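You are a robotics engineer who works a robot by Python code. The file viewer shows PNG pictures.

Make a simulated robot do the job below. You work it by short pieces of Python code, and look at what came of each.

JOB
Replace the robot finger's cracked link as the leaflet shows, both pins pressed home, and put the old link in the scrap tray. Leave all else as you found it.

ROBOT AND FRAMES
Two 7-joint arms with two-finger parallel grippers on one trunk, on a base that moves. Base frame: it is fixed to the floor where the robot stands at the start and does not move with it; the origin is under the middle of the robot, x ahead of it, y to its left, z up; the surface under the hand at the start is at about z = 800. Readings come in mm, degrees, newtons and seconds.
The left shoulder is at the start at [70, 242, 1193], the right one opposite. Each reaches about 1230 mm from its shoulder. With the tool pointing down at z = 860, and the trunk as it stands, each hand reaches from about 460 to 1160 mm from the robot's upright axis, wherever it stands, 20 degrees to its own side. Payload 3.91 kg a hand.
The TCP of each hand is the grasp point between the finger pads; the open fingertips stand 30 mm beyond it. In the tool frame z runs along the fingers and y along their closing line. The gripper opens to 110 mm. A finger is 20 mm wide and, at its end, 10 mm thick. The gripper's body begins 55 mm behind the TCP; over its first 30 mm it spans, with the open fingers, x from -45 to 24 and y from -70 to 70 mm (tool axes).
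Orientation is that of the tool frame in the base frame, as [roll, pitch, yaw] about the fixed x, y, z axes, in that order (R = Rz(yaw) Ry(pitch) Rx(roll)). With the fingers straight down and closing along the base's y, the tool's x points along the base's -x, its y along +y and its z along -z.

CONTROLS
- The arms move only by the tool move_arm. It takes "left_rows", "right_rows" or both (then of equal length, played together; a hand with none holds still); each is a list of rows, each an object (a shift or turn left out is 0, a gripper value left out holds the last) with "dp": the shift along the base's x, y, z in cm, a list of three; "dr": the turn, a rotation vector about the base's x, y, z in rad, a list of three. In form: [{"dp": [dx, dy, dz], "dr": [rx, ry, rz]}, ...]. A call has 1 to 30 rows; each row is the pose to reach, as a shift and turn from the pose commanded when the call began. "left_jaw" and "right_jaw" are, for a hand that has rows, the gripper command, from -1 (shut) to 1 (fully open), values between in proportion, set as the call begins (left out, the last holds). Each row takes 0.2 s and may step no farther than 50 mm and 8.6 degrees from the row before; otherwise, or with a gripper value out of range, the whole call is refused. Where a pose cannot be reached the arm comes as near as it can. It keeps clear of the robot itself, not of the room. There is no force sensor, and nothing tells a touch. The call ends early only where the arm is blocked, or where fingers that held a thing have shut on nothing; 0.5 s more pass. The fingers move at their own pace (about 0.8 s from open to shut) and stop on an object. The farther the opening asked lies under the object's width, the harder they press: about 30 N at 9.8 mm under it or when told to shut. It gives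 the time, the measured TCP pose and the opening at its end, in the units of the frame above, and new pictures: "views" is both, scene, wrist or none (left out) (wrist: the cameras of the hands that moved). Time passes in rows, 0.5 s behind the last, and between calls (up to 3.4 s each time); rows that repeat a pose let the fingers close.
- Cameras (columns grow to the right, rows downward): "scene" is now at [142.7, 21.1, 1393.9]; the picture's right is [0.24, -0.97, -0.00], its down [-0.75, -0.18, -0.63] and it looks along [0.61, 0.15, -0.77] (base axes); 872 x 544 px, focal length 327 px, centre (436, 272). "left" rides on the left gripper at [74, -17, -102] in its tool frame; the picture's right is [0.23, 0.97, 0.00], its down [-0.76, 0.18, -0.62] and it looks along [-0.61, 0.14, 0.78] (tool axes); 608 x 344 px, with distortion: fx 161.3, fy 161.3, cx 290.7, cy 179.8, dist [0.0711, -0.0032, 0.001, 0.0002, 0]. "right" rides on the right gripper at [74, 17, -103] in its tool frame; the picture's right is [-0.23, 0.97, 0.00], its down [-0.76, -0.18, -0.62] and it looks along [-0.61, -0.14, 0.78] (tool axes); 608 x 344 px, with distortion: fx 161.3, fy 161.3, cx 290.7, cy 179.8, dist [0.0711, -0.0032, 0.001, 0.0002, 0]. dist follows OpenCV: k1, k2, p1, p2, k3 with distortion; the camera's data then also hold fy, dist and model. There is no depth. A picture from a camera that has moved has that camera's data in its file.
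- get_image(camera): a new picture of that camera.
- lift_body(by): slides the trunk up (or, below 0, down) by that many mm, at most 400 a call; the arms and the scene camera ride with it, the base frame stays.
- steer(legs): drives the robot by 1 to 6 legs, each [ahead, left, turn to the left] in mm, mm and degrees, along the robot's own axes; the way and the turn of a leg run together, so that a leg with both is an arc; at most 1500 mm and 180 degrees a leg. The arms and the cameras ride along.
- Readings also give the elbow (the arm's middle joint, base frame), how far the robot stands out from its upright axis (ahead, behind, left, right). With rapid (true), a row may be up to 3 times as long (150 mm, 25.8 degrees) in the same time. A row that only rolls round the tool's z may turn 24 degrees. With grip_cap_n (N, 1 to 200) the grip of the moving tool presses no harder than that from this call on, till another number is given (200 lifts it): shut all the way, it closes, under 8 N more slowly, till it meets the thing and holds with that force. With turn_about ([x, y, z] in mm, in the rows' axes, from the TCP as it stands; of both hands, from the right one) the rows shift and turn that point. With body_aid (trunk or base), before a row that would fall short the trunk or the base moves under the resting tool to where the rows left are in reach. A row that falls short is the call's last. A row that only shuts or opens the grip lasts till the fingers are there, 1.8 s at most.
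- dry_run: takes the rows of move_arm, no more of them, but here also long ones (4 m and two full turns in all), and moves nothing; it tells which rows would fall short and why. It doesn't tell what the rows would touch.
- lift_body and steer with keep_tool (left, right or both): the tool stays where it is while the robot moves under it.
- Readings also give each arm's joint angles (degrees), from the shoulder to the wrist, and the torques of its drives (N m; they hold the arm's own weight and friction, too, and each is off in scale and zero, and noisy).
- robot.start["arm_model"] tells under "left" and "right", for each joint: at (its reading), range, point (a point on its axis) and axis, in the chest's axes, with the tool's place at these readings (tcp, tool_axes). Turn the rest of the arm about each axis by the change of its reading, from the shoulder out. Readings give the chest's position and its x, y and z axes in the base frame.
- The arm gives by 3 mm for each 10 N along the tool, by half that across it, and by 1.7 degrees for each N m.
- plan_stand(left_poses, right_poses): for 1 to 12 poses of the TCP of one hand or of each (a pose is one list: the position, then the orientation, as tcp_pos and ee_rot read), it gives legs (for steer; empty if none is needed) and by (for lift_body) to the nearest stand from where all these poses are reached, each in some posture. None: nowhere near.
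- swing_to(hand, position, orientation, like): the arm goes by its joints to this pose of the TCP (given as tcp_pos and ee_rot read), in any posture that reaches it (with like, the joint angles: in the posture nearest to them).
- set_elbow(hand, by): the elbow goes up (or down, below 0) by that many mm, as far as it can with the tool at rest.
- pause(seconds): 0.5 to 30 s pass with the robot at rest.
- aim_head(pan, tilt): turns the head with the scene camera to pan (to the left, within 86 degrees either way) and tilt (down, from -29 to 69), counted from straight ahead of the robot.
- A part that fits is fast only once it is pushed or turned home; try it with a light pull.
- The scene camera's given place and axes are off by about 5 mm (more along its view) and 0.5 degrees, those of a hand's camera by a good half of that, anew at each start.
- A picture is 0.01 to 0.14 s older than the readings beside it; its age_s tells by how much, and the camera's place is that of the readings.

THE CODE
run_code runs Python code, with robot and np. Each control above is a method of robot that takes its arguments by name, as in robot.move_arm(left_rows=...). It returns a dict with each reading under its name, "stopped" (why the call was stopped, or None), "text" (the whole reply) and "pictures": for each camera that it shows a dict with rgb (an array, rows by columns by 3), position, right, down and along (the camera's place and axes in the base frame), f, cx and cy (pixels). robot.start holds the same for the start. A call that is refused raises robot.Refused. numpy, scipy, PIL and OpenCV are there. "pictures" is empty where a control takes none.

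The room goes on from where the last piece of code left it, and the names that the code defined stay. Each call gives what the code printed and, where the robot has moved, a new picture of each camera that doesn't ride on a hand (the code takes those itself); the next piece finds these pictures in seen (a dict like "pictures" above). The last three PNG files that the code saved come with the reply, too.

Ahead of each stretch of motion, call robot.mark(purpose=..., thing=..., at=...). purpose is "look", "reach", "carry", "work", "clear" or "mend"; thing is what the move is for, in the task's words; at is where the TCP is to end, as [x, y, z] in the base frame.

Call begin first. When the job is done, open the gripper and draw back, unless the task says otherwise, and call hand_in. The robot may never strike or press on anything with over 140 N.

Request:
begin()

```text
The code runs in /workdir/runs/start0.
time: 0.0
left_tcp_pos: [908.5, 244.0, 1023.5]
left_ee_rot: [180.0, 0.0, 180.0]
left_gripper_width: 110.2
left_joint angles: [71.8, 35.1, -57.2, 83.6, 71.3, -109.1, 41.0]
left_joint torques: [47.7, 4.61, 19.32, 5.46, 0.68, -0.56, 0.18]
left_elbow: [514.1, 524.7, 1067.5]
right_tcp_pos: [707.3, 73.5, 1020.1]
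right_ee_rot: [-179.9, 0.0, 180.0]
right_gripper_width: 109.8
right_joint angles: [78.9, 20.9, -74.1, 104.2, -98.0, 103.8, -99.3]
right_joint torques: [32.63, 1.24, 20.65, 3.81, -0.35, 0.23, 0.35]
right_elbow: [581.6, -400.8, 1101.8]
trunk travel left (down, up): [-638.0, 302.0]
robot x, y, heading: [-2.3, -4.4, -0.3]
stands out: [973.0, 270.0, 630.0, 481.0]
chest position: [14.4, 1.4, 1192.8]
chest axes: [[0.9999, 0.0, -0.0113], [0.0, 1.0, -0.0017], [0.0113, 0.0017, 0.9999]]
head pan, tilt: [13.7, 50.1]
at 0 s; pictures: scene
```

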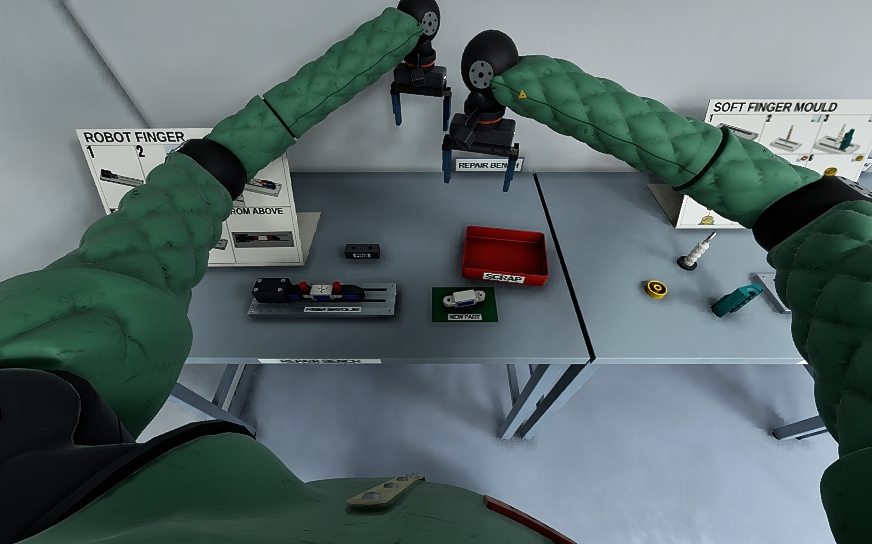

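```python
from PIL import Image
import cv2, json
def save(p,name,crop=None,s=1):
    im=Image.fromarray(np.asarray(p['rgb']).astype(np.uint8))
    if crop: im=im.crop(crop)
    if s!=1: im=im.resize((int(im.width*s),int(im.height*s)),Image.LANCZOS)
    im.save(name)
print(robot.start.keys())
S=robot.get_image(camera='scene'); L=robot.get_image(camera='left'); R=robot.get_image(camera='right')
S0=S['pictures']['scene'];L0=L['pictures']['left'];R0=R['pictures']['right']
print({k:v for k,v in L0.items() if k!='rgb'})
print({k:v for k,v in S0.items() if k!='rgb'})
save(L0,'l.png',s=2);save(R0,'r.png',s=2);save(S0,'s.png',(230,210,570,340),4)
print(robot.start['arm_model'])
```

```text
dict_keys(['stopped', 'text', 'time', 'left_tcp_pos', 'left_ee_rot', 'left_gripper_width', 'left_joint angles', 'left_joint torques', 'left_elbow', 'right_tcp_pos', 'right_ee_rot', 'right_gripper_width', 'right_joint angles', 'right_joint torques', 'right_elbow', 'trunk travel left (down, up)', 'robot x, y, heading', 'stands out', 'chest position', 'chest axes', 'head pan, tilt', 'pictures', 'arm_model'])
{'position': array([ 836. ,  227.7, 1125.6]), 'right': array([-0.2276,  0.9738, -0.001 ]), 'down': array([0.7618, 0.1788, 0.6227]), 'along': array([ 0.6065,  0.141 , -0.7825]), 'f': 161.3, 'cx': 290.7, 'cy': 179.8, 'fy': 161.3, 'dist': array([ 0.0711, -0.0032,  0.001 ,  0.0002,  0.    ]), 'model': 'radial', 'age_s': 0.034}
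{'position': array([ 142.7,   21.1, 1393.9]), 'right': array([ 0.2368, -0.9716, -0.001 ]), 'down': array([-0.7526, -0.1827, -0.6326]), 'along': array([ 0.6144,  0.1506, -0.7745]), 'f': 327.3, 'cx': 436.0, 'cy': 272.0, 'age_s': 0.031}
{'left': {'at': [71.78, 35.07, -57.18, 83.65, 71.32, -109.07, 41.01], 'range': [[-66.0, 170.0], [-23.0, 147.0], [-147.0, 147.0], [2.0, 144.0], [-164.0, 164.0], [-115.0, 115.0], [-172.0, 172.0]], 'point': [[56.5, 153.8, 1.7], [56.5, 240.5, 1.8], [183.1, 333.8, -38.1], [501.6, 525.9, -117.5], [640.7, 450.8, -73.8], [880.5, 240.1, 41.7], [881.7, 240.3, -13.2]], 'axis': [[0.0, -1.0, -0.0017], [0.3018, -0.0016, 0.9534], [-0.7803, -0.575, 0.2461], [0.0432, -0.442, -0.896], [-0.7064, 0.6206, -0.3403], [-0.6554, -0.7551, -0.0165], [-0.0217, -0.003, 0.9998]], 'slides': [False, False, False, False, False, False, False], 'tcp': [884.6, 240.7, -148.2], 'tool_axes': [[-0.9998, -0.0007, -0.0217], [-0.0008, 1.0, 0.003], [0.0217, 0.003, -0.9998]]}, 'right': {'at': [78.87, 20.92, -74.08, 104.16, -98.02, 103.8, -99.27], 'range': [[-66.0, 170.0], [-23.0, 147.0], [-147.0, 147.0], [2.0, 144.0], [-164.0, 164.0], [-115.0, 115.0], [-172.0, 172.0]], 'point': [[56.5, -157.9, 1.2], [56.5, -244.5, 1.0], [205.5, -302.4, -26.7], [567.6, -404.1, -83.5], [628.3, -255.8, -48.7], [679.6, 69.4, 34.2], [680.8, 69.5, -20.8]], 'axis': [[0.0, -1.0, -0.0017], [-0.1819, 0.0017, -0.9833], [0.9185, -0.3568, -0.1705], [0.0786, -0.2578, 0.963], [0.1511, 0.9579, 0.2441], [-0.9867, 0.1611, -0.0212], [0.0219, 0.0024, -0.9998]], 'slides': [False, False, False, False, False, False, False], 'tcp': [683.8, 69.8, -155.8], 'tool_axes': [[-0.9998, 0.0, -0.0219], [0.0, 1.0, 0.0024], [0.0219, 0.0024, -0.9998]]}}
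at 0 s; pictures: l.png, r.png, s.png
```

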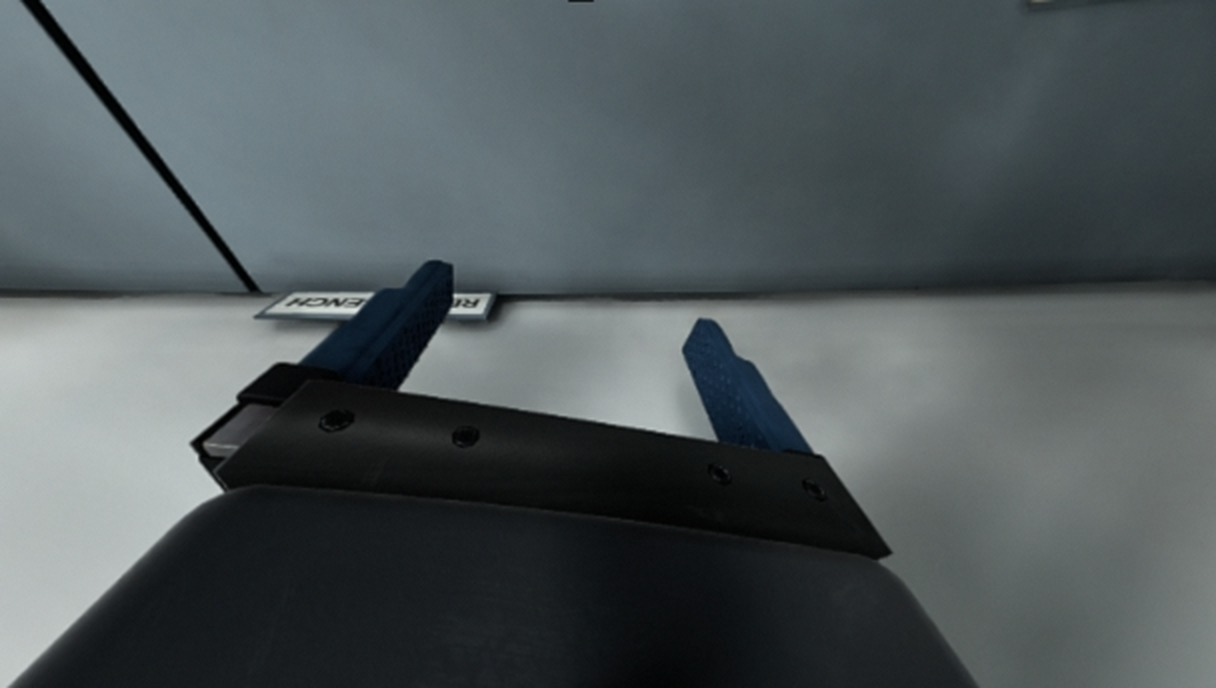

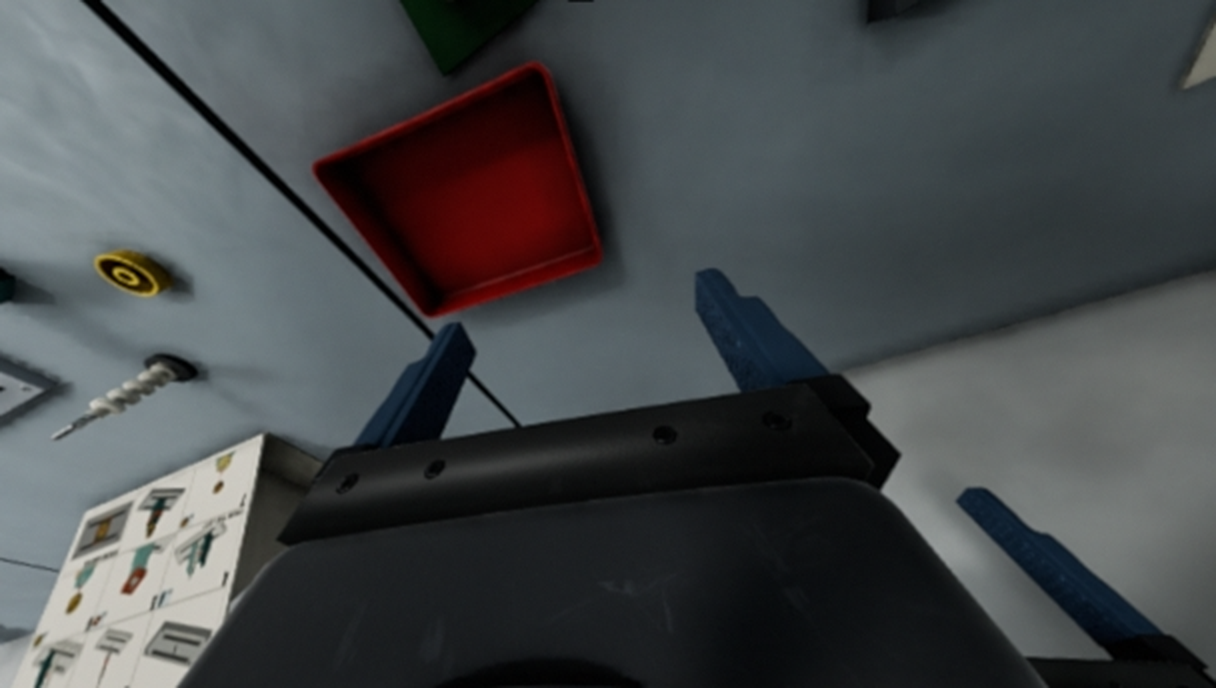

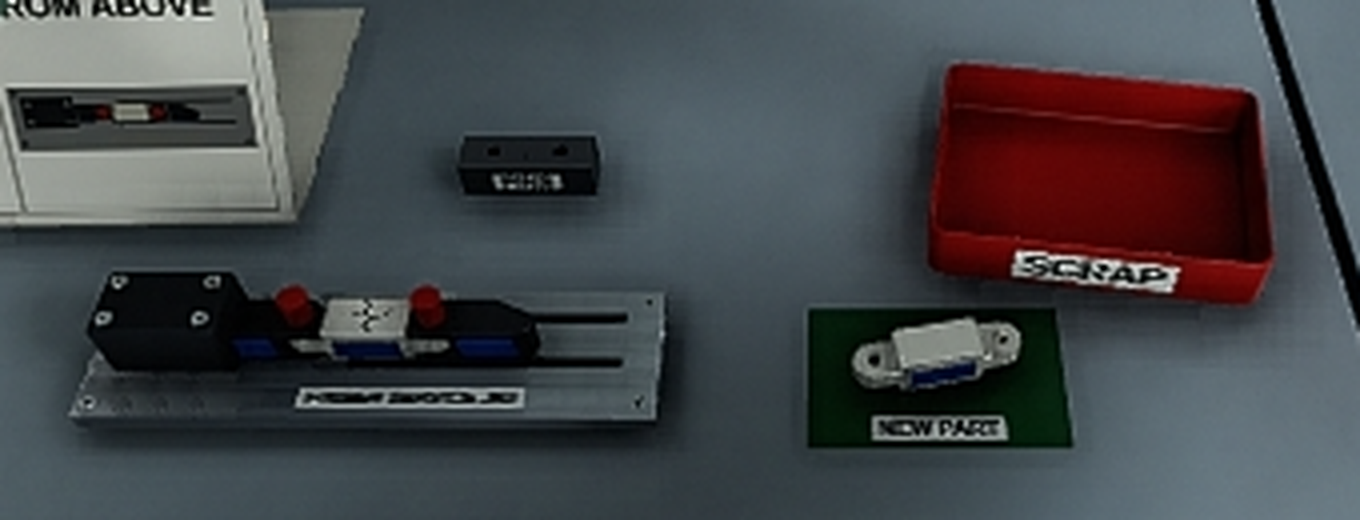

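```python
from scipy.spatial.transform import Rotation as Rot
def ray(p,u,v):
    if 'dist' in p and p['dist'] is not None:
        K=np.array([[p['f'],0,p['cx']],[0,p['fy'],p['cy']],[0,0,1]])
        x,y=cv2.undistortPointsIter(np.array([[[u,v]]],float),K,np.array(p['dist'],float),None,None,(3,100,1e-9))[0,0]
    else: x=(u-p['cx'])/p['f'];y=(v-p['cy'])/p['f']
    d=np.array(p['along'])+x*np.array(p['right'])+y*np.array(p['down'])
    return np.array(p['position'],float),d/np.linalg.norm(d)
def onz(p,u,v,z):
    o,d=ray(p,u,v);return o+d*(z-o[2])/d[2]
def proj(p,P):
    P=np.atleast_2d(np.array(P,float))-np.array(p['position'])
    c=np.stack([P@np.array(p['right']),P@np.array(p['down']),P@np.array(p['along'])],1)
    x=c[:,0]/c[:,2];y=c[:,1]/c[:,2]
    if 'dist' in p and p['dist'] is not None:
        k1,k2,p1,p2,k3=p['dist'];r2=x*x+y*y;s=1+k1*r2+k2*r2**2+k3*r2**3
        x,y=x*s+2*p1*x*y+p2*(r2+2*x*x),y*s+p1*(r2+2*y*y)+2*p2*x*y
    return np.stack([p['cx']+p['f']*x,p['cy']+p.get('fy',p['f'])*y],1)
np.set_printoptions(precision=1,suppress=True,linewidth=160)
for n,(u,v,z) in dict(jigFL=(248,316,800),jigFR=(395,316,800),jigBR=(397,283,808),pinL=(303,284,850),pinR=(336.5,284,850),pb1=(353.5,248,820),pb2=(370,248,820),new=(464,296,820),leafBR=(304,265,800),leafBL=(208,266,800),edgeL=(200,360,800),edgeR=(590,360,800),backL=(300,173,800),backR=(535,173,800),tray=(505,260,800),matFL=(432,322,800),matFR=(498,322,800)).items():
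    print(n,onz(S0,u,v,z))
save(S0,'s.png',(60,110,330,280),5)
```

```text
jigFL [403.5 494.1 800. ]
jigFR [476.9 192.3 800. ]
jigBR [555.7 212.7 808. ]
pinL [477.4 388.6 850. ]
pinR [493.9 320.7 850. ]
pb1 [623.6 343.5 820. ]
pb2 [633.  304.9 820. ]
new [547.8  58.9 820. ]
leafBR [560.5 447.7 800. ]
leafBL [503.6 668.4 800. ]
edgeL [294.5 525.8 800. ]
edgeR [ 471.7 -202.4  800. ]
backL [900.6 642.4 800. ]
backR [1072.7  -68.5  800. ]
tray [689.5 -16.5 800. ]
matFL [481.2 112.8 800. ]
matFR [513.7 -20.7 800. ]
at 0 s; pictures: s.png
```

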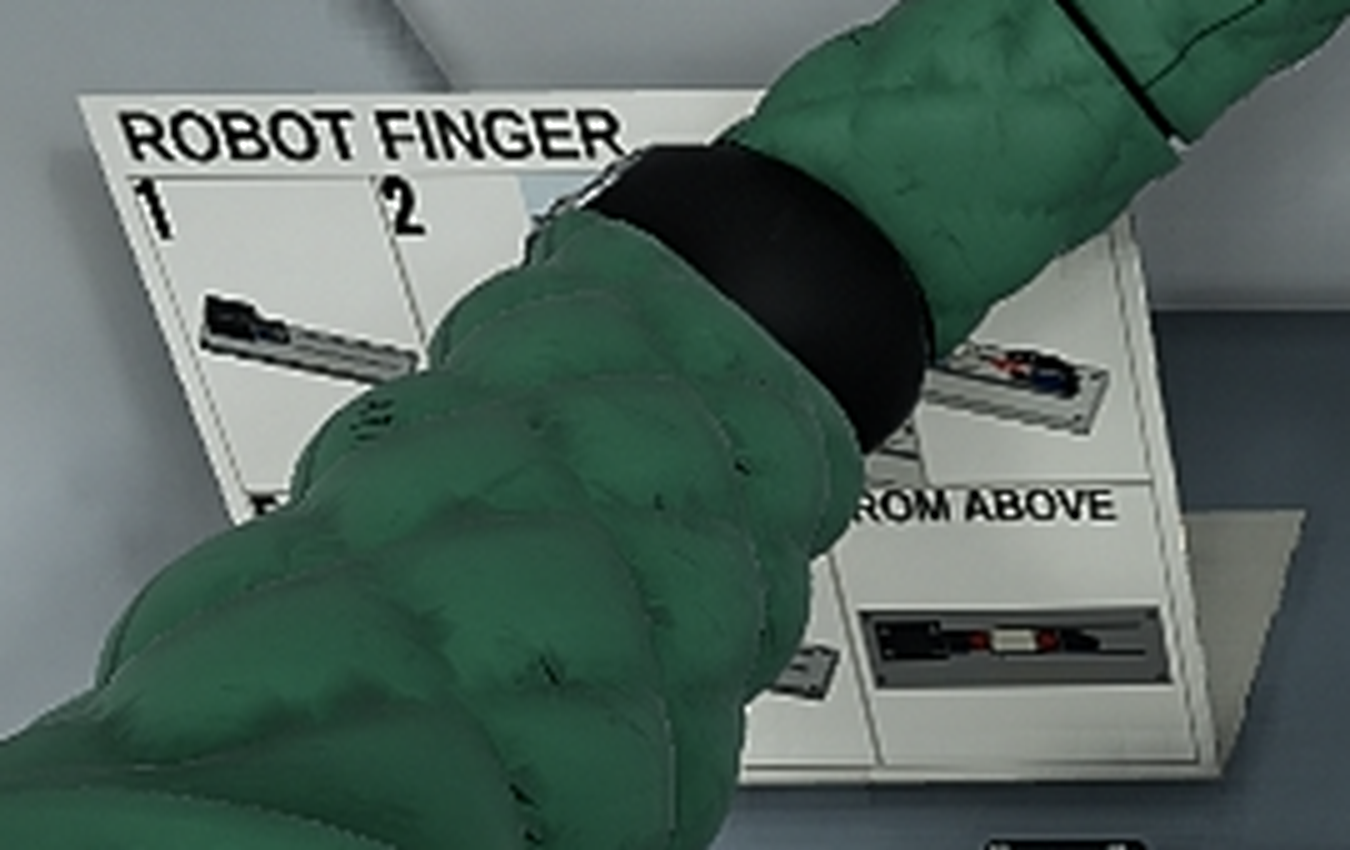

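```python
TH=np.radians(13.7)
RB=Rot.from_euler('z',TH).as_matrix()   # bench->base
def W(p): return (RB@np.array(p,float).T).T
def B(p): return (RB.T@np.array(p,float).T).T
def ori(yaw): return Rot.from_euler('z',yaw,degrees=True)*Rot.from_euler('xyz',[180,0,180],degrees=True)
st=robot.start
cmd={h:[np.array(st[h+'_tcp_pos'],float),Rot.from_euler('xyz',st[h+'_ee_rot'],degrees=True)] for h in('left','right')}
def path(h,wps,v=200.,w=35.,blend=25.,nmin=2):
    # wps: list of (pos base, Rot or None); rounded corners, eased ends
    P=[cmd[h][0]];Q=[cmd[h][1]]
    for p,q in wps: P.append(np.array(p,float));Q.append(q if q is not None else Q[-1])
    X=np.array([np.r_[p,np.degrees((q*Q[0].inv()).as_rotvec())*v/w] for p,q in zip(P,Q)])
    ln=lambda d:max(np.linalg.norm(d[:3]),np.linalg.norm(d[3:]))
    pts=[X[0]]
    for i in range(1,len(X)-1):
        d0=X[i]-X[i-1];d1=X[i+1]-X[i]
        a=X[i]-d0*min(.5,blend/max(ln(d0),1e-6));b=X[i]+d1*min(.5,blend/max(ln(d1),1e-6))
        for t in np.linspace(0,1,12): pts.append((1-t)**2*a+2*t*(1-t)*X[i]+t*t*b)
    pts.append(X[-1]);pts=np.array(pts)
    s=np.r_[0,np.cumsum([ln(d) for d in np.diff(pts,axis=0)])]
    n=max(nmin,int(np.ceil(s[-1]/(v*.2)))+1)
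    k=np.ones(n)
    if n>2:k[0]=.6;k[-1]=.4
    ss=np.cumsum(k)/k.sum()*s[-1]
    Y=np.stack([np.interp(ss,s,pts[:,j]) for j in range(6)],1)
    rows=[{'dp':((y[:3]-P[0])/10).tolist(),'dr':np.radians(y[3:]*w/v).tolist()} for y in Y]
    return rows,P[-1],Q[-1]
log=[]
def rep(r,h='left'):
    print('t',r['time'],'stopped',r['stopped'],'| tcp bench',B(r[h+'_tcp_pos']),'cmd',B(cmd[h][0]),'rot',r[h+'_ee_rot'],'w',r[h+'_gripper_width'])
    print('   q',r[h+'_joint angles'],'tau',r[h+'_joint torques'],'elbow',B(r[h+'_elbow']))
def jaw(mm): return float(np.clip(mm/55.-1,-1,1))
def go(h,wps,j=None,views='wrist',hold=0,cap=None,**kw):
    rows,p,q=path(h,wps,**kw)
    rows+= [rows[-1]]*hold
    a={h+'_rows':rows,'views':views}
    if j is not None:a[h+'_jaw']=j
    if cap is not None:a['grip_cap_n']=cap
    r=robot.move_arm(**a)
    cmd[h]=[p,q];log.append(r);rep(r,h)
    if r['stopped']:print(r['text'])
    return r
for n,(u,v,z) in dict(pinL=(303,284,850),pinR=(336.5,284,850),pb1=(353.5,248,820),pb2=(370,248,820),new=(464,296,820),leafBR=(304,265,800),leafback=(321,212,800),tray=(505,260,800)).items():
    print(n,B(onz(S0,u,v,z)))
for z in (950,1000,1050,1100): print(z,B(onz(S0,76,129,z)),B(onz(S0,283,129,z)))
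Q0=ori(13.7-90)
rows,p,q=path('left',[(W([720,110,1023]),ori(-40)),(W([556,170,1010]),Q0)],blend=100)
print(len(rows));print(robot.dry_run(left_rows=rows)['text'])
rows,p,q=path('left',[(W([720,110,1023]),ori(-40)),(W([556,170,1010]),Q0),(W([556,265,860]),None),(W([556,230,920]),None),(W([666,-179,900]),None),(W([546,-72,840]),None)],v=400,w=70)
print(len(rows));d=robot.dry_run(left_rows=rows);print(d)
```

```text
pinL [555.8 264.5 850. ]
pinR [555.8 194.6 850. ]
pb1 [687.2 186.  820. ]
pb2 [687.2 146.3 820. ]
new [546.1 -72.5 820. ]
leafBR [650.6 302.3 800. ]
leafback [842.6 304.4 800. ]
tray [ 666.  -179.3  800. ]
950 [1010.9  969.5  950. ] [1009.8  404.1  950. ]
1000 [ 913.2  858.8 1000. ] [ 912.2  357.1 1000. ]
1050 [ 815.5  748.1 1050. ] [ 814.6  310.1 1050. ]
1100 [ 717.8  637.4 1100. ] [ 717.1  263.1 1100. ]
13
every row is in reach
17
{'stopped': None, 'text': 'left hand would fall short: row 13, 14, 15, 16 (row 13: the arm would meet the other arm; short by 62.0 mm and 0.0 degrees; another posture of the arm reaches the last pose; with body_aid the robot looks for a place from which the rows are in reach)', 'left hand would fall short': 'row 13, 14, 15, 16 (row 13: the arm would meet the other arm; short by 62.0 mm and 0.0 degrees; another posture of the arm reaches the last pose; with body_aid the robot looks for a place from which the rows are in reach)', 'pictures': {}}
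at 0 s; pictures: scene
```

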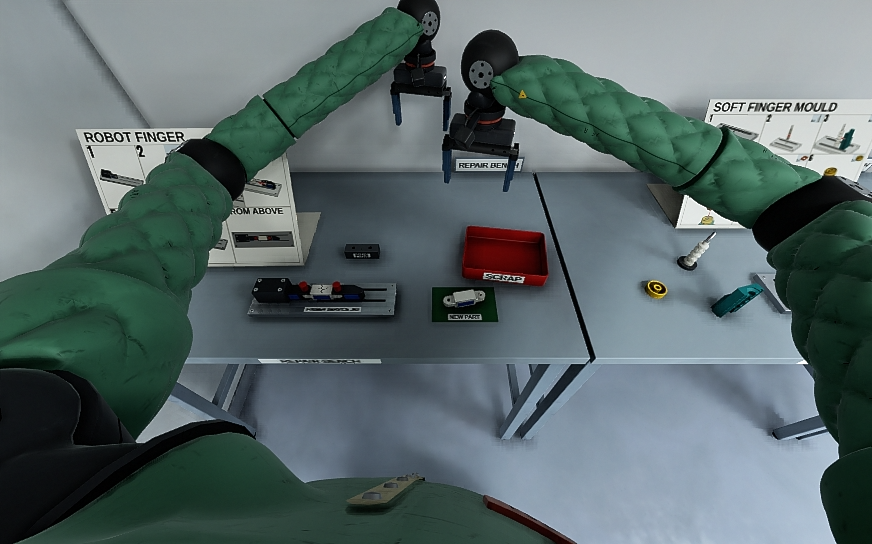

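```python
tgt=W([556,170,1000])
robot.mark(purpose='reach',thing='pin of the robot finger',at=tgt.tolist())
r=go('left',[(W([720,100,1023]),ori(-40)),(tgt,Q0)],j=jaw(50),blend=100,views='both')
L1=r['pictures']['left'];S1=r['pictures']['scene']
save(L1,'l.png',s=2);save(S1,'s.png',(60,110,330,280),5)
```

```text
t 3.6 stopped None | tcp bench [ 554.1  170.2 1001.6] cmd [ 556.  170. 1000.] rot [179.9, 0.2, 103.9] w 50.0
   q [68.3, 70.4, -65.6, 140.7, 87.9, -97.8, -7.5] tau [21.44, 11.04, 16.49, 0.87, 0.6, -0.43, 0.18] elbow [ 441.   655.3 1126.9]
at 4 s; pictures: scene, l.png, s.png
```

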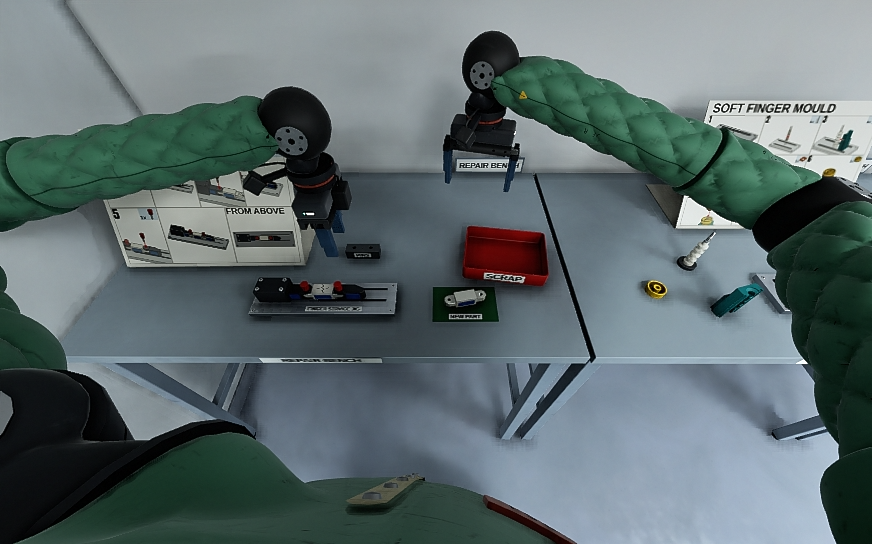

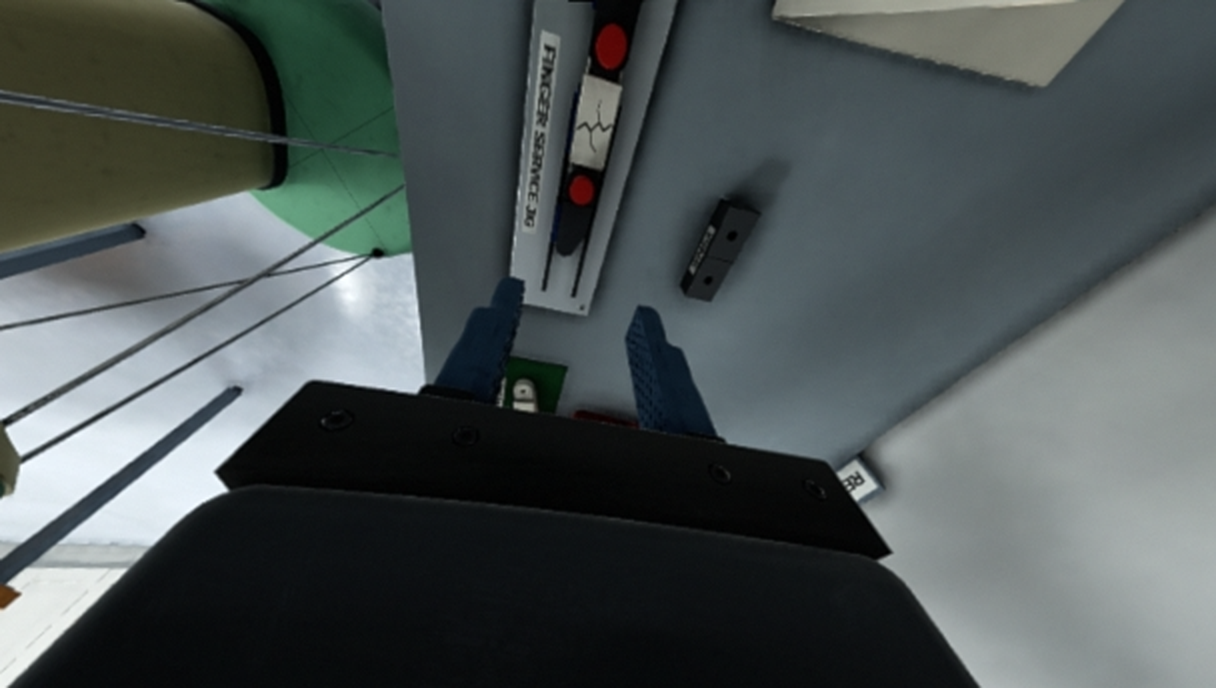

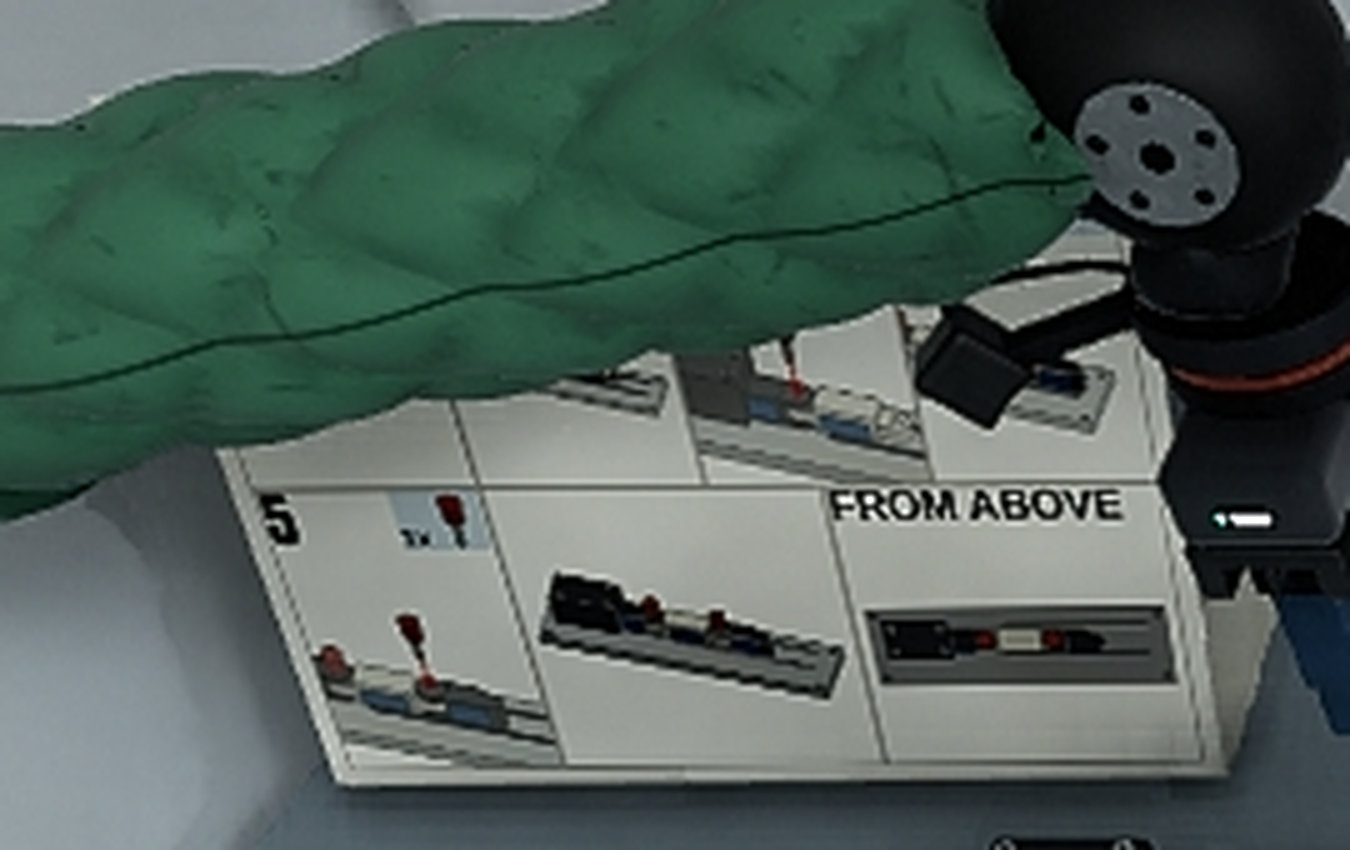

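```python
from PIL import ImageDraw
def zoom(p,name,crop,s=8,gamma=0.6,pts=None,lines=None,tick=10):
    a=np.asarray(p['rgb']).astype(float)/255
    a=(np.clip(a,0,1)**gamma*255).astype(np.uint8)
    im=Image.fromarray(a).crop(crop);im=im.resize((int(im.width*s),int(im.height*s)),Image.BICUBIC)
    d=ImageDraw.Draw(im)
    T=lambda u,v:((u-crop[0]+.5)*s,(v-crop[1]+.5)*s)
    for u in range((crop[0]//tick+1)*tick,crop[2],tick):
        x,_=T(u,0);d.line([x,0,x,8],fill='yellow');d.text((x+2,8),str(u),fill='yellow')
    for v in range((crop[1]//tick+1)*tick,crop[3],tick):
        _,y=T(0,v);d.line([0,y,8,y],fill='yellow');d.text((10,y-5),str(v),fill='yellow')
    if pts is not None:
        for u,v in pts:
            x,y=T(u,v);d.line([x-5,y,x+5,y],fill='lime');d.line([x,y-5,x,y+5],fill='lime')
    if lines is not None:
        for l in lines: d.line([T(u,v) for u,v in l],fill='cyan')
    im.save(name)
zoom(L1,'l.png',(245,0,395,165),7)
zoom(S1,'s.png',(240,235,405,325),9)
print({k:v for k,v in L1.items() if k!='rgb'});print({k:v for k,v in S1.items() if k!='rgb'});print(r['text'])
```

```text
{'position': array([ 464.5,  363.2, 1102.8]), 'right': array([ 0.9,  0.5, -0. ]), 'down': array([ 0.4, -0.7,  0.6]), 'along': array([ 0.3, -0.6, -0.8]), 'f': 161.3, 'cx': 290.7, 'cy': 179.8, 'fy': 161.3, 'dist': array([ 0.1, -0. ,  0. ,  0. ,  0. ]), 'model': 'radial', 'age_s': 0.024}
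{'position': array([ 139.1,   22.8, 1394.4]), 'right': array([ 0.2, -1. ,  0. ]), 'down': array([-0.8, -0.2, -0.6]), 'along': array([ 0.6,  0.1, -0.8]), 'f': 327.3, 'cx': 436.0, 'cy': 272.0, 'age_s': 0.054}
time: 3.6
left_tcp_pos: [498.0, 296.6, 1001.6]
left_ee_rot: [179.9, 0.2, 103.9]
left_gripper_width: 50.0
left_joint angles: [68.3, 70.4, -65.6, 140.7, 87.9, -97.8, -7.5]
left_joint torques: [21.44, 11.04, 16.49, 0.87, 0.6, -0.43, 0.18]
left_elbow: [273.3, 741.1, 1126.9]
right_tcp_pos: [707.2, 73.5, 1019.8]
right_ee_rot: [-179.9, -0.1, 180.0]
right_gripper_width: 109.8
right_joint angles: [78.8, 21.0, -74.1, 103.8, -98.0, 103.7, -99.7]
right_joint torques: [32.56, 1.01, 20.37, 2.68, -0.32, 0.19, 0.31]
right_elbow: [581.7, -401.3, 1105.5]
left joints allow a turn about the tool's z of: [160.0, -180.0]
trunk travel left (down, up): [-638.0, 302.0]
robot x, y, heading: [-2.3, -4.4, -0.3]
stands out: [759.0, 270.0, 828.0, 481.0]
chest position: [10.6, 4.1, 1192.8]
chest axes: [[1.0, 0.0001, -0.0088], [-0.0001, 1.0, -0.0029], [0.0088, 0.0029, 1.0]]
head pan, tilt: [13.7, 50.1]
at 4 s; pictures: l.png, s.png
```

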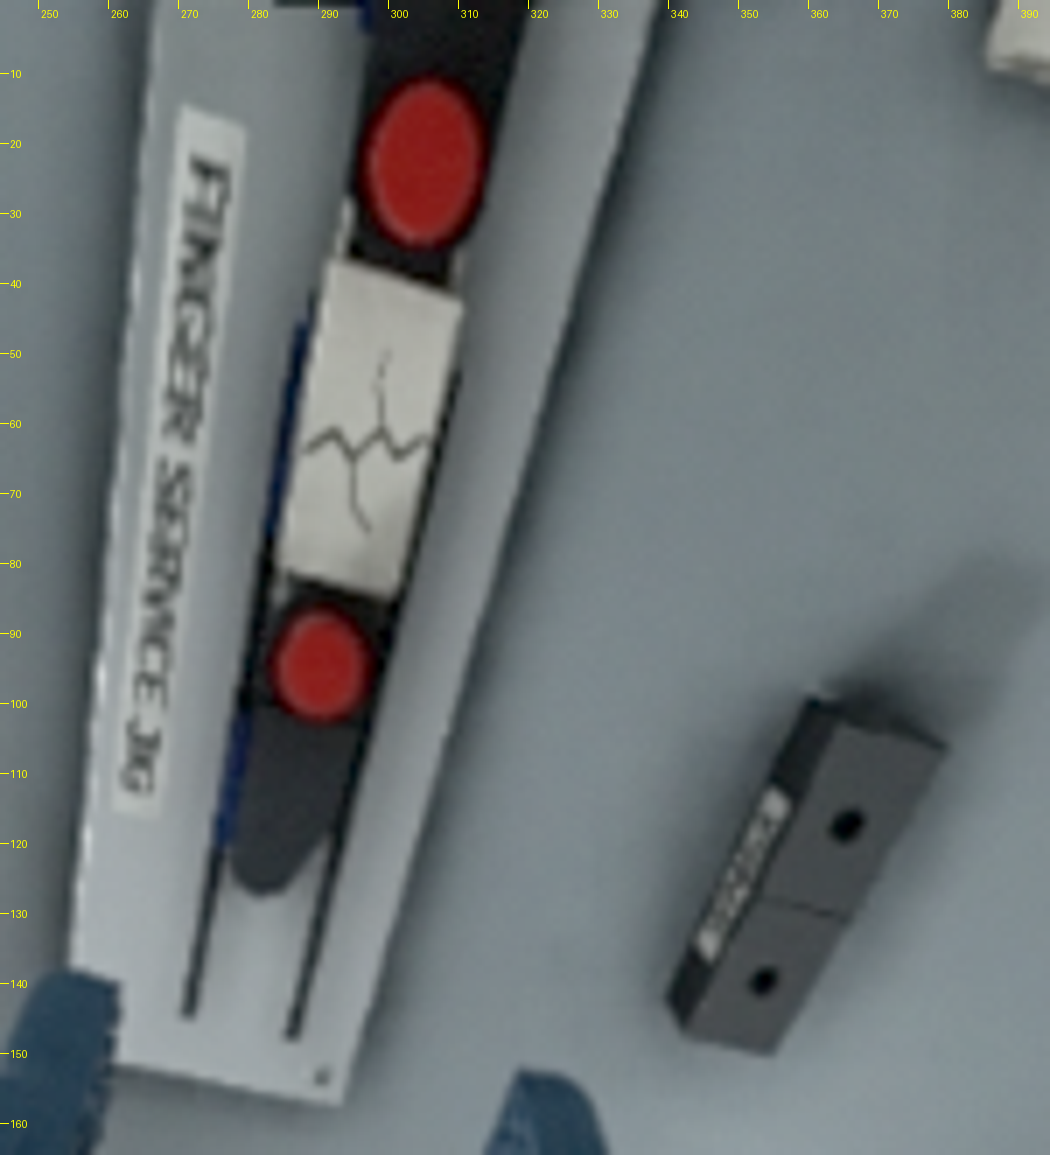

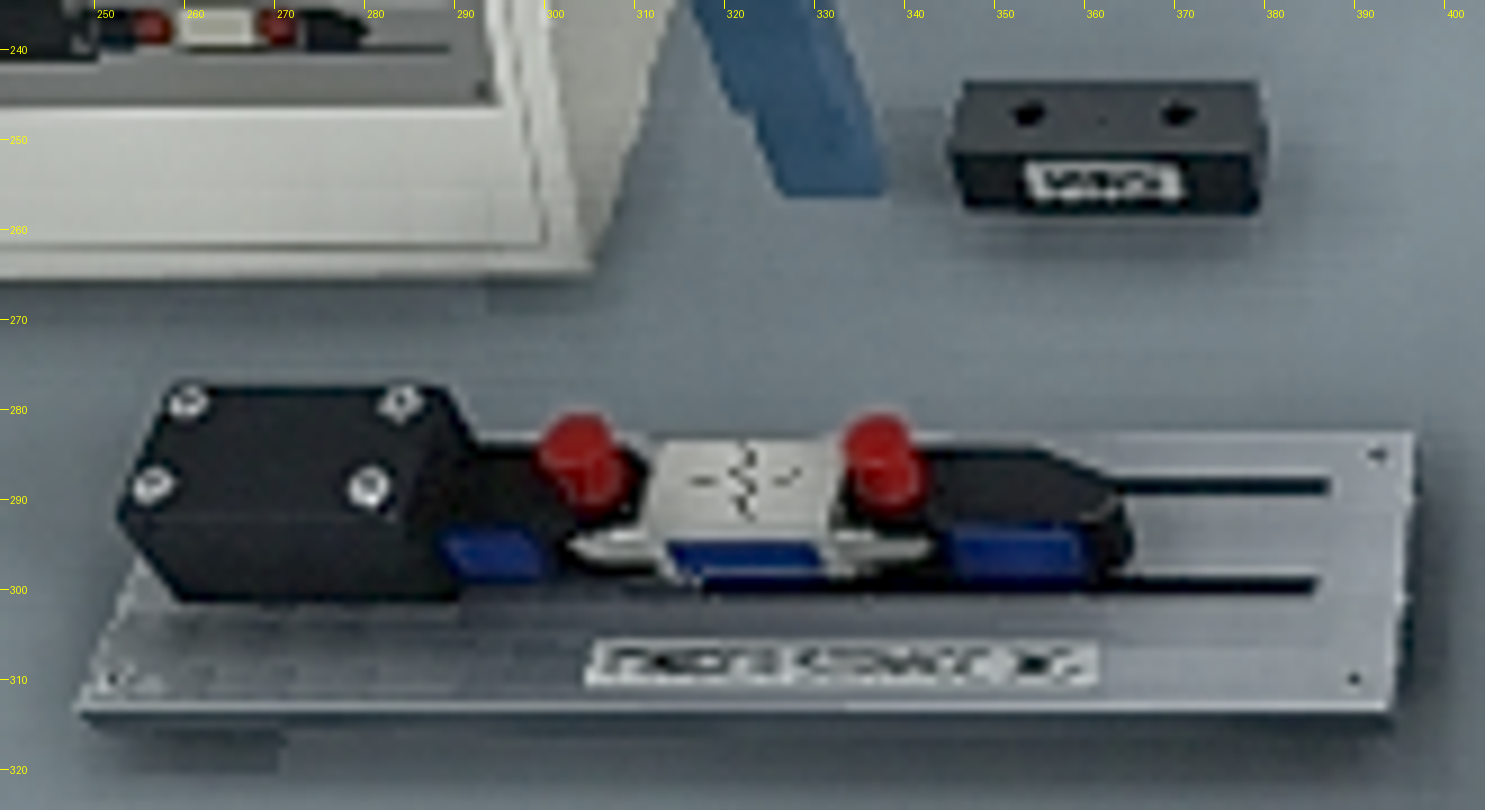

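```python
def tri(obs):
    A=np.zeros((3,3));b=np.zeros(3);rs=[]
    for p,u,v in obs:
        o,d=ray(p,u,v);M=np.eye(3)-np.outer(d,d);A+=M;b+=M@o;rs.append((o,M))
    X=np.linalg.solve(A,b)
    return B(X),np.array([np.linalg.norm(M@(X-o)) for o,M in rs])
F=dict(pinL=((305.3,22.8),(303.7,283.8)),pinR=((290.3,94.8),(336.8,283.8)),h1=((365.5,117.4),(353.8,247.2)),h2=((353.6,139.7),(370.4,247.2)),
 lFL=((291.7,36.2),(310.5,293)),lBR=((301.2,85),(333,283.5)),lFR=((283.9,80.7),(331,293)),rail1=((271.3,145),(385.6,299.3)),rail2=((286,148),(387,288.6)),screw=((290.4,153.4),(392.6,285)),corner=((293.3,157.3),(396.5,282.6)),pbFL=((360,99),(346.7,258)))
for n,(a,b) in F.items():
    X,e=tri([(L1,*a),(S1,*b)]);print(n,X,e,B(onz(L1,*a,X[2])))
def tool(r,h='left'):
    return np.array(r[h+'_tcp_pos'],float),Rot.from_euler('xyz',r[h+'_ee_rot'],degrees=True).as_matrix()
t,Rm=tool(r)
with np.printoptions(precision=4): print(Rm.T@(L1['position']-t),Rm.T@L1['right'],Rm.T@L1['down'],Rm.T@L1['along'])
pts=[t+Rm@np.array([x,y,z]) for x in(-10,10) for y in(-25,25,-35,35) for z in (30,0)]
zoom(L1,'l.png',(200,120,380,230),7,pts=proj(L1,pts))
```

```text
pinL [548.6 262.1 858. ] [1.1 1.1] [548. 263. 858.]
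pinR [548.5 194.  857.6] [1.2 1.2] [547.7 195.  857.6]
h1 [675.9 184.2 832.1] [1.6 1.6] [674.3 185.2 832.1]
h2 [676.1 145.  831.7] [1.8 1.8] [674.4 146.1 831.7]
lFL [536.8 249.8 842.1] [0.9 0.9] [536.3 250.6 842.1]
lBR [560.5 206.9 843.7] [0.4 0.4] [560.2 207.2 843.7]
lFR [536.2 206.3 843.2] [0.3 0.3] [536.  206.5 843.2]
rail1 [534.4  96.4 821.6] [1.4 1.4] [533.5  97.6 821.6]
rail2 [563.1  96.3 820.7] [1.5 1.5] [562.   97.5 820.7]
screw [574.5  85.3 818.3] [1.6 1.6] [573.3  86.7 818.3]
corner [582.4  77.4 816.9] [1.5 1.5] [581.3  78.6 816.9]
pbFL [663.4 203.7 808.5] [1.2 1.2] [662.3 204.5 808.5]
[  72.3437  -16.3427 -101.4818] [0.2271 0.9739 0.0023] [-0.7623  0.1793 -0.6218] [-0.606   0.1395  0.7832]
at 4 s; pictures: l.png
```

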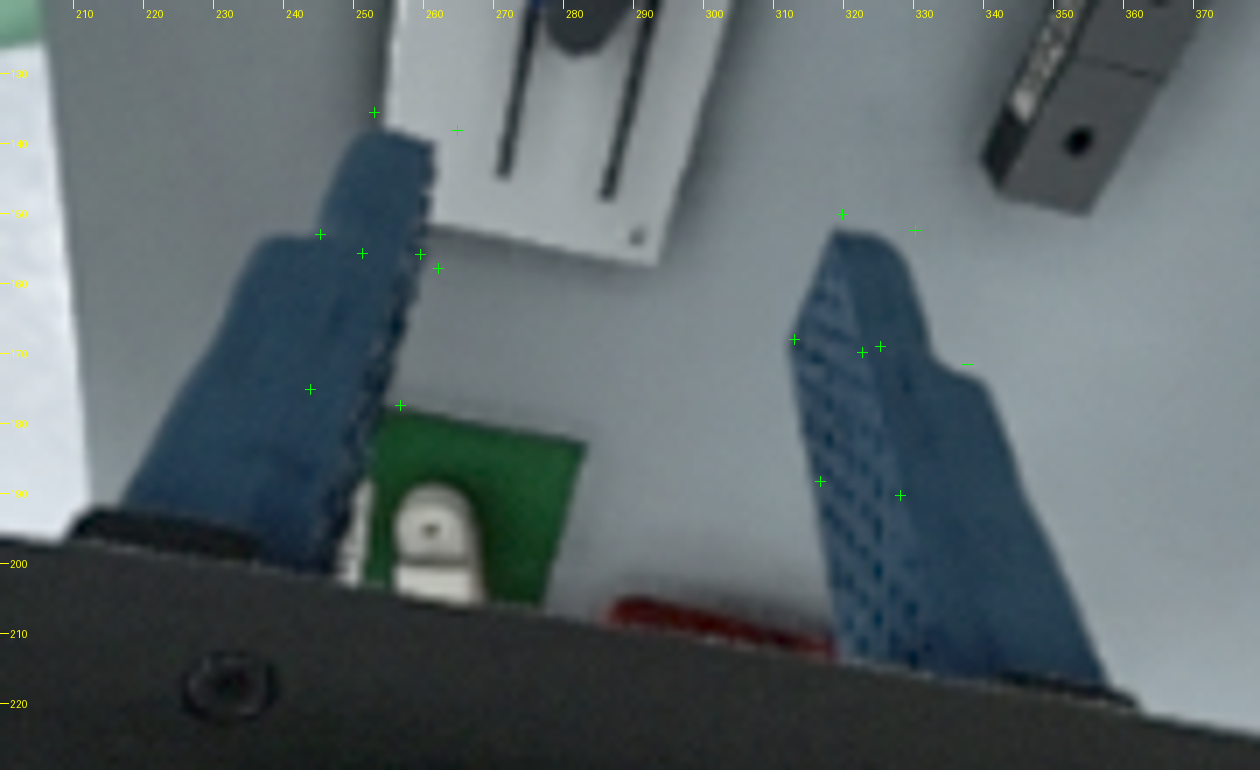

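```python
V={'L0':(L,L0),'L1':(r,L1)}
tgt=W([549,195,915])
robot.mark(purpose='reach',thing='fingertip pin',at=W([549,195,874]).tolist())
r=go('left',[(tgt,Q0)],j=jaw(36),v=120,views='both')
L2=r['pictures']['left'];S2=r['pictures']['scene'];V['L2']=(r,L2)
t,Rm=tool(r)
with np.printoptions(precision=4): print(Rm.T@(L2['position']-t),Rm.T@L2['right'],Rm.T@L2['down'],Rm.T@L2['along'])
save(L2,'l.png',s=2);zoom(L2,'l2.png',(235,20,385,200),6);save(S2,'s.png',(60,110,330,280),5)
```

```text
t 4.9 stopped None | tcp bench [545.7 194.5 915.2] cmd [549. 195. 915.] rot [-180.0, 0.3, 103.9] w 36.0
   q [61.2, 74.5, -71.2, 140.9, 77.9, -89.9, -11.0] tau [20.11, 14.18, 16.48, 3.15, 0.65, -0.59, 0.22] elbow [ 406.5  675.8 1116.6]
[  74.7298  -15.2647 -103.5927] [0.2264 0.974  0.0021] [-0.7633  0.1788 -0.6209] [-0.6052  0.1389  0.7839]
at 5 s; pictures: scene, l.png, l2.png, s.png
```

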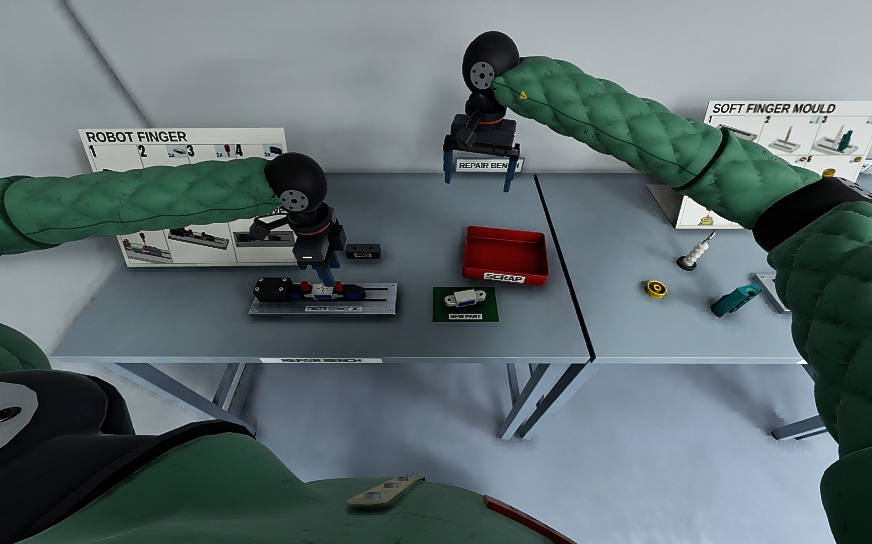

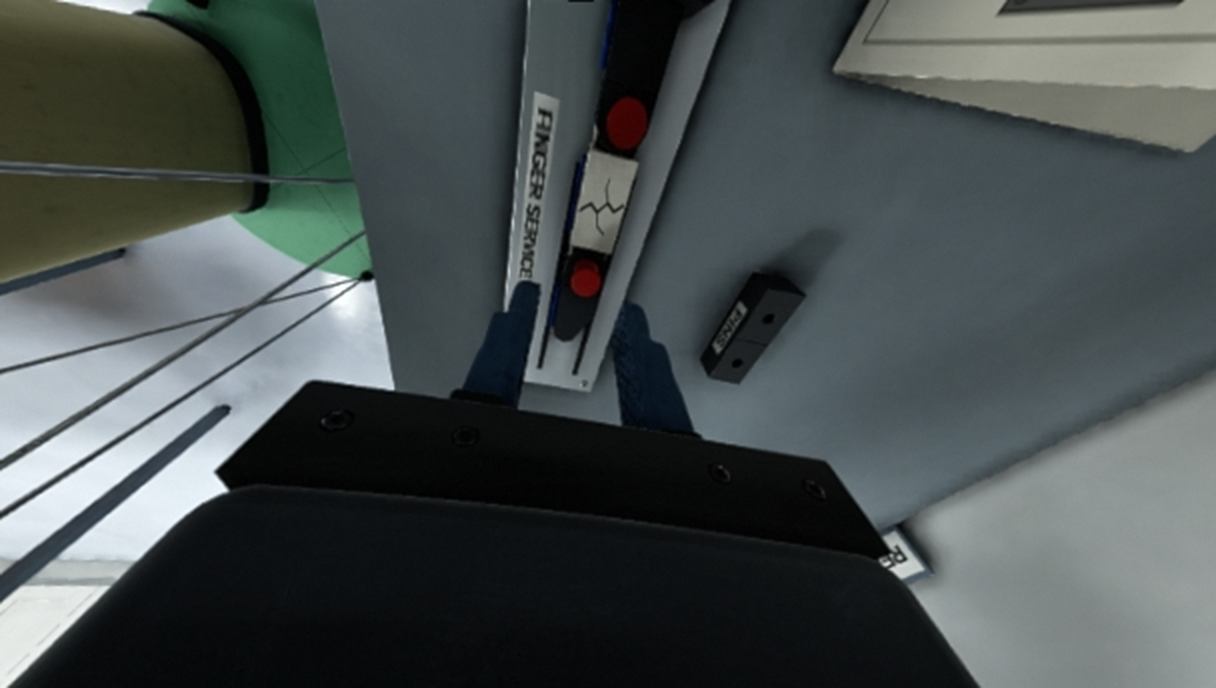

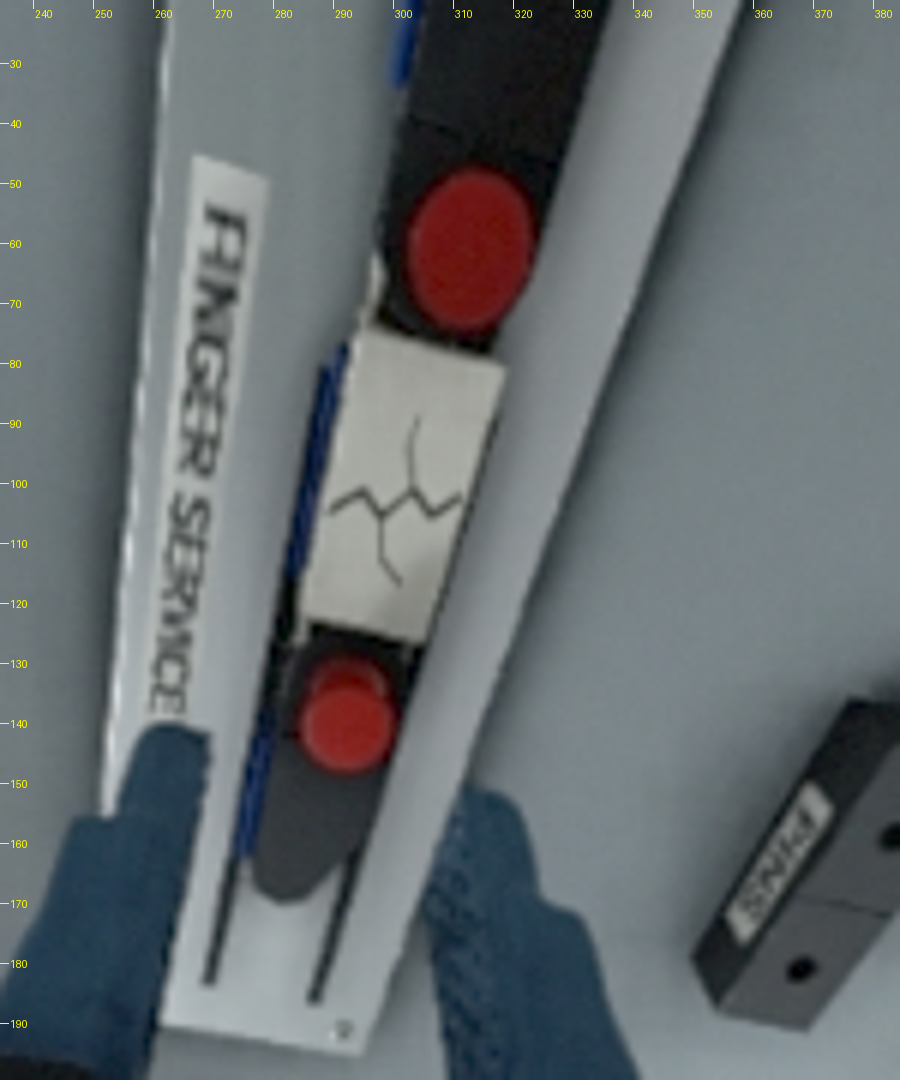

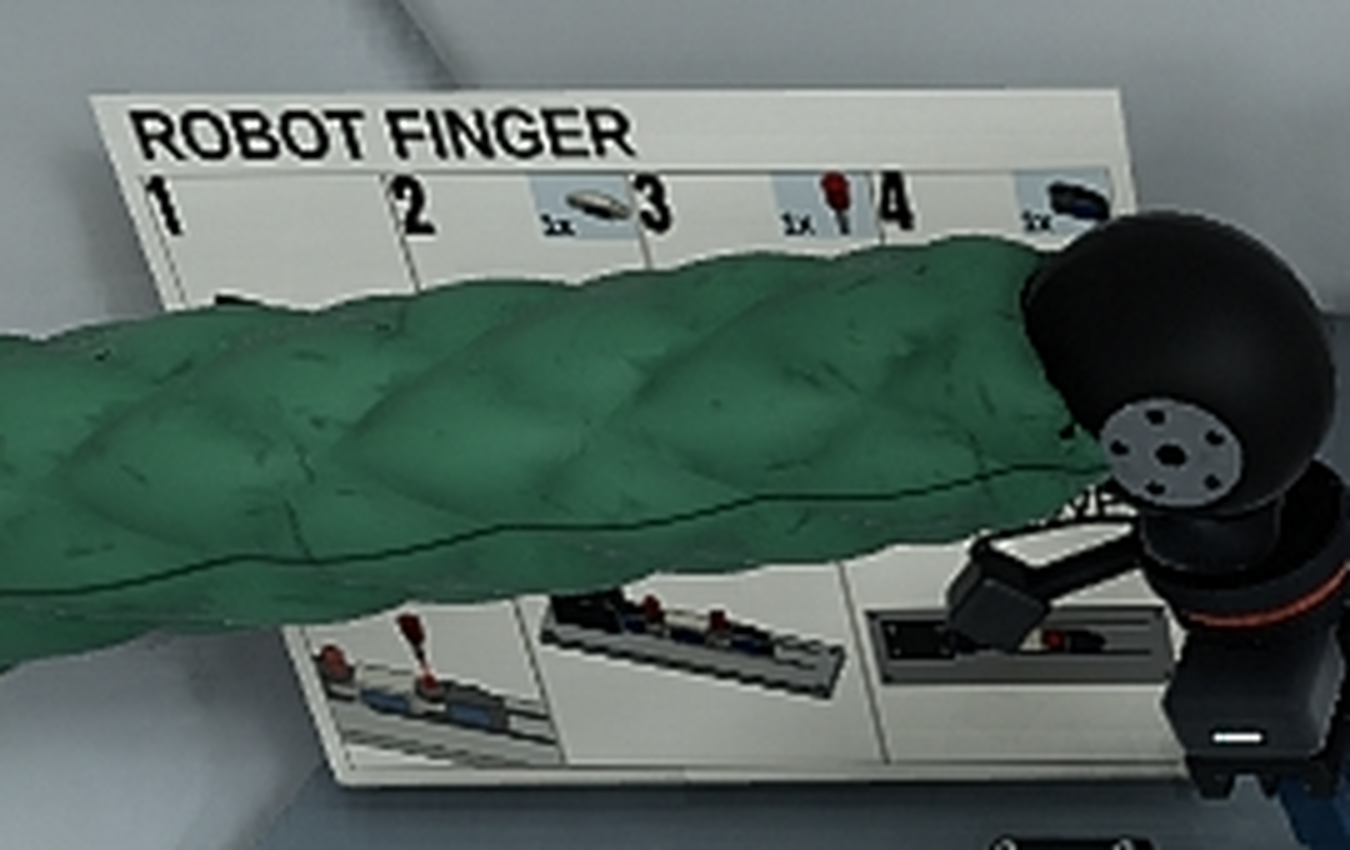

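```python
def grab(n=4,cam='left'):
    rs=[robot.get_image(camera=cam) for _ in range(n)]
    p=dict(rs[0]['pictures'][cam]);p['rgb']=np.mean([np.asarray(x['pictures'][cam]['rgb'],float) for x in rs],0)
    return rs,p
rs,L2a=grab(5)
for x in rs: print(x.keys() if x is rs[0] else '',B(x['pictures']['left']['position']),x.get('left_tcp_pos'),x.get('time'),np.abs(np.asarray(x['pictures']['left']['rgb'],float)-L2['rgb']).mean())
print(B(L2['position']))
zoom(L2a,'l2.png',(245,120,335,200),13,tick=5)
zoom(L0,'l0.png',(180,120,400,210),6)
zoom(L2a,'l3.png',(340,125,410,200),13,tick=5)
```

```text
dict_keys(['stopped', 'text', 'taken', 'pictures']) [ 530.2  269.7 1018.4] None None 1.3778894456344348
 [ 530.2  269.7 1018.4] None None 1.1670698821909424
 [ 530.2  269.7 1018.4] None None 10.291446730926152
 [ 530.2  269.7 1018.4] None None 3.465894022847817
 [ 530.2  269.7 1018.4] None None 4.7904171766625865
[ 530.2  269.7 1018.4]
at 5 s; pictures: l2.png, l0.png, l3.png
```

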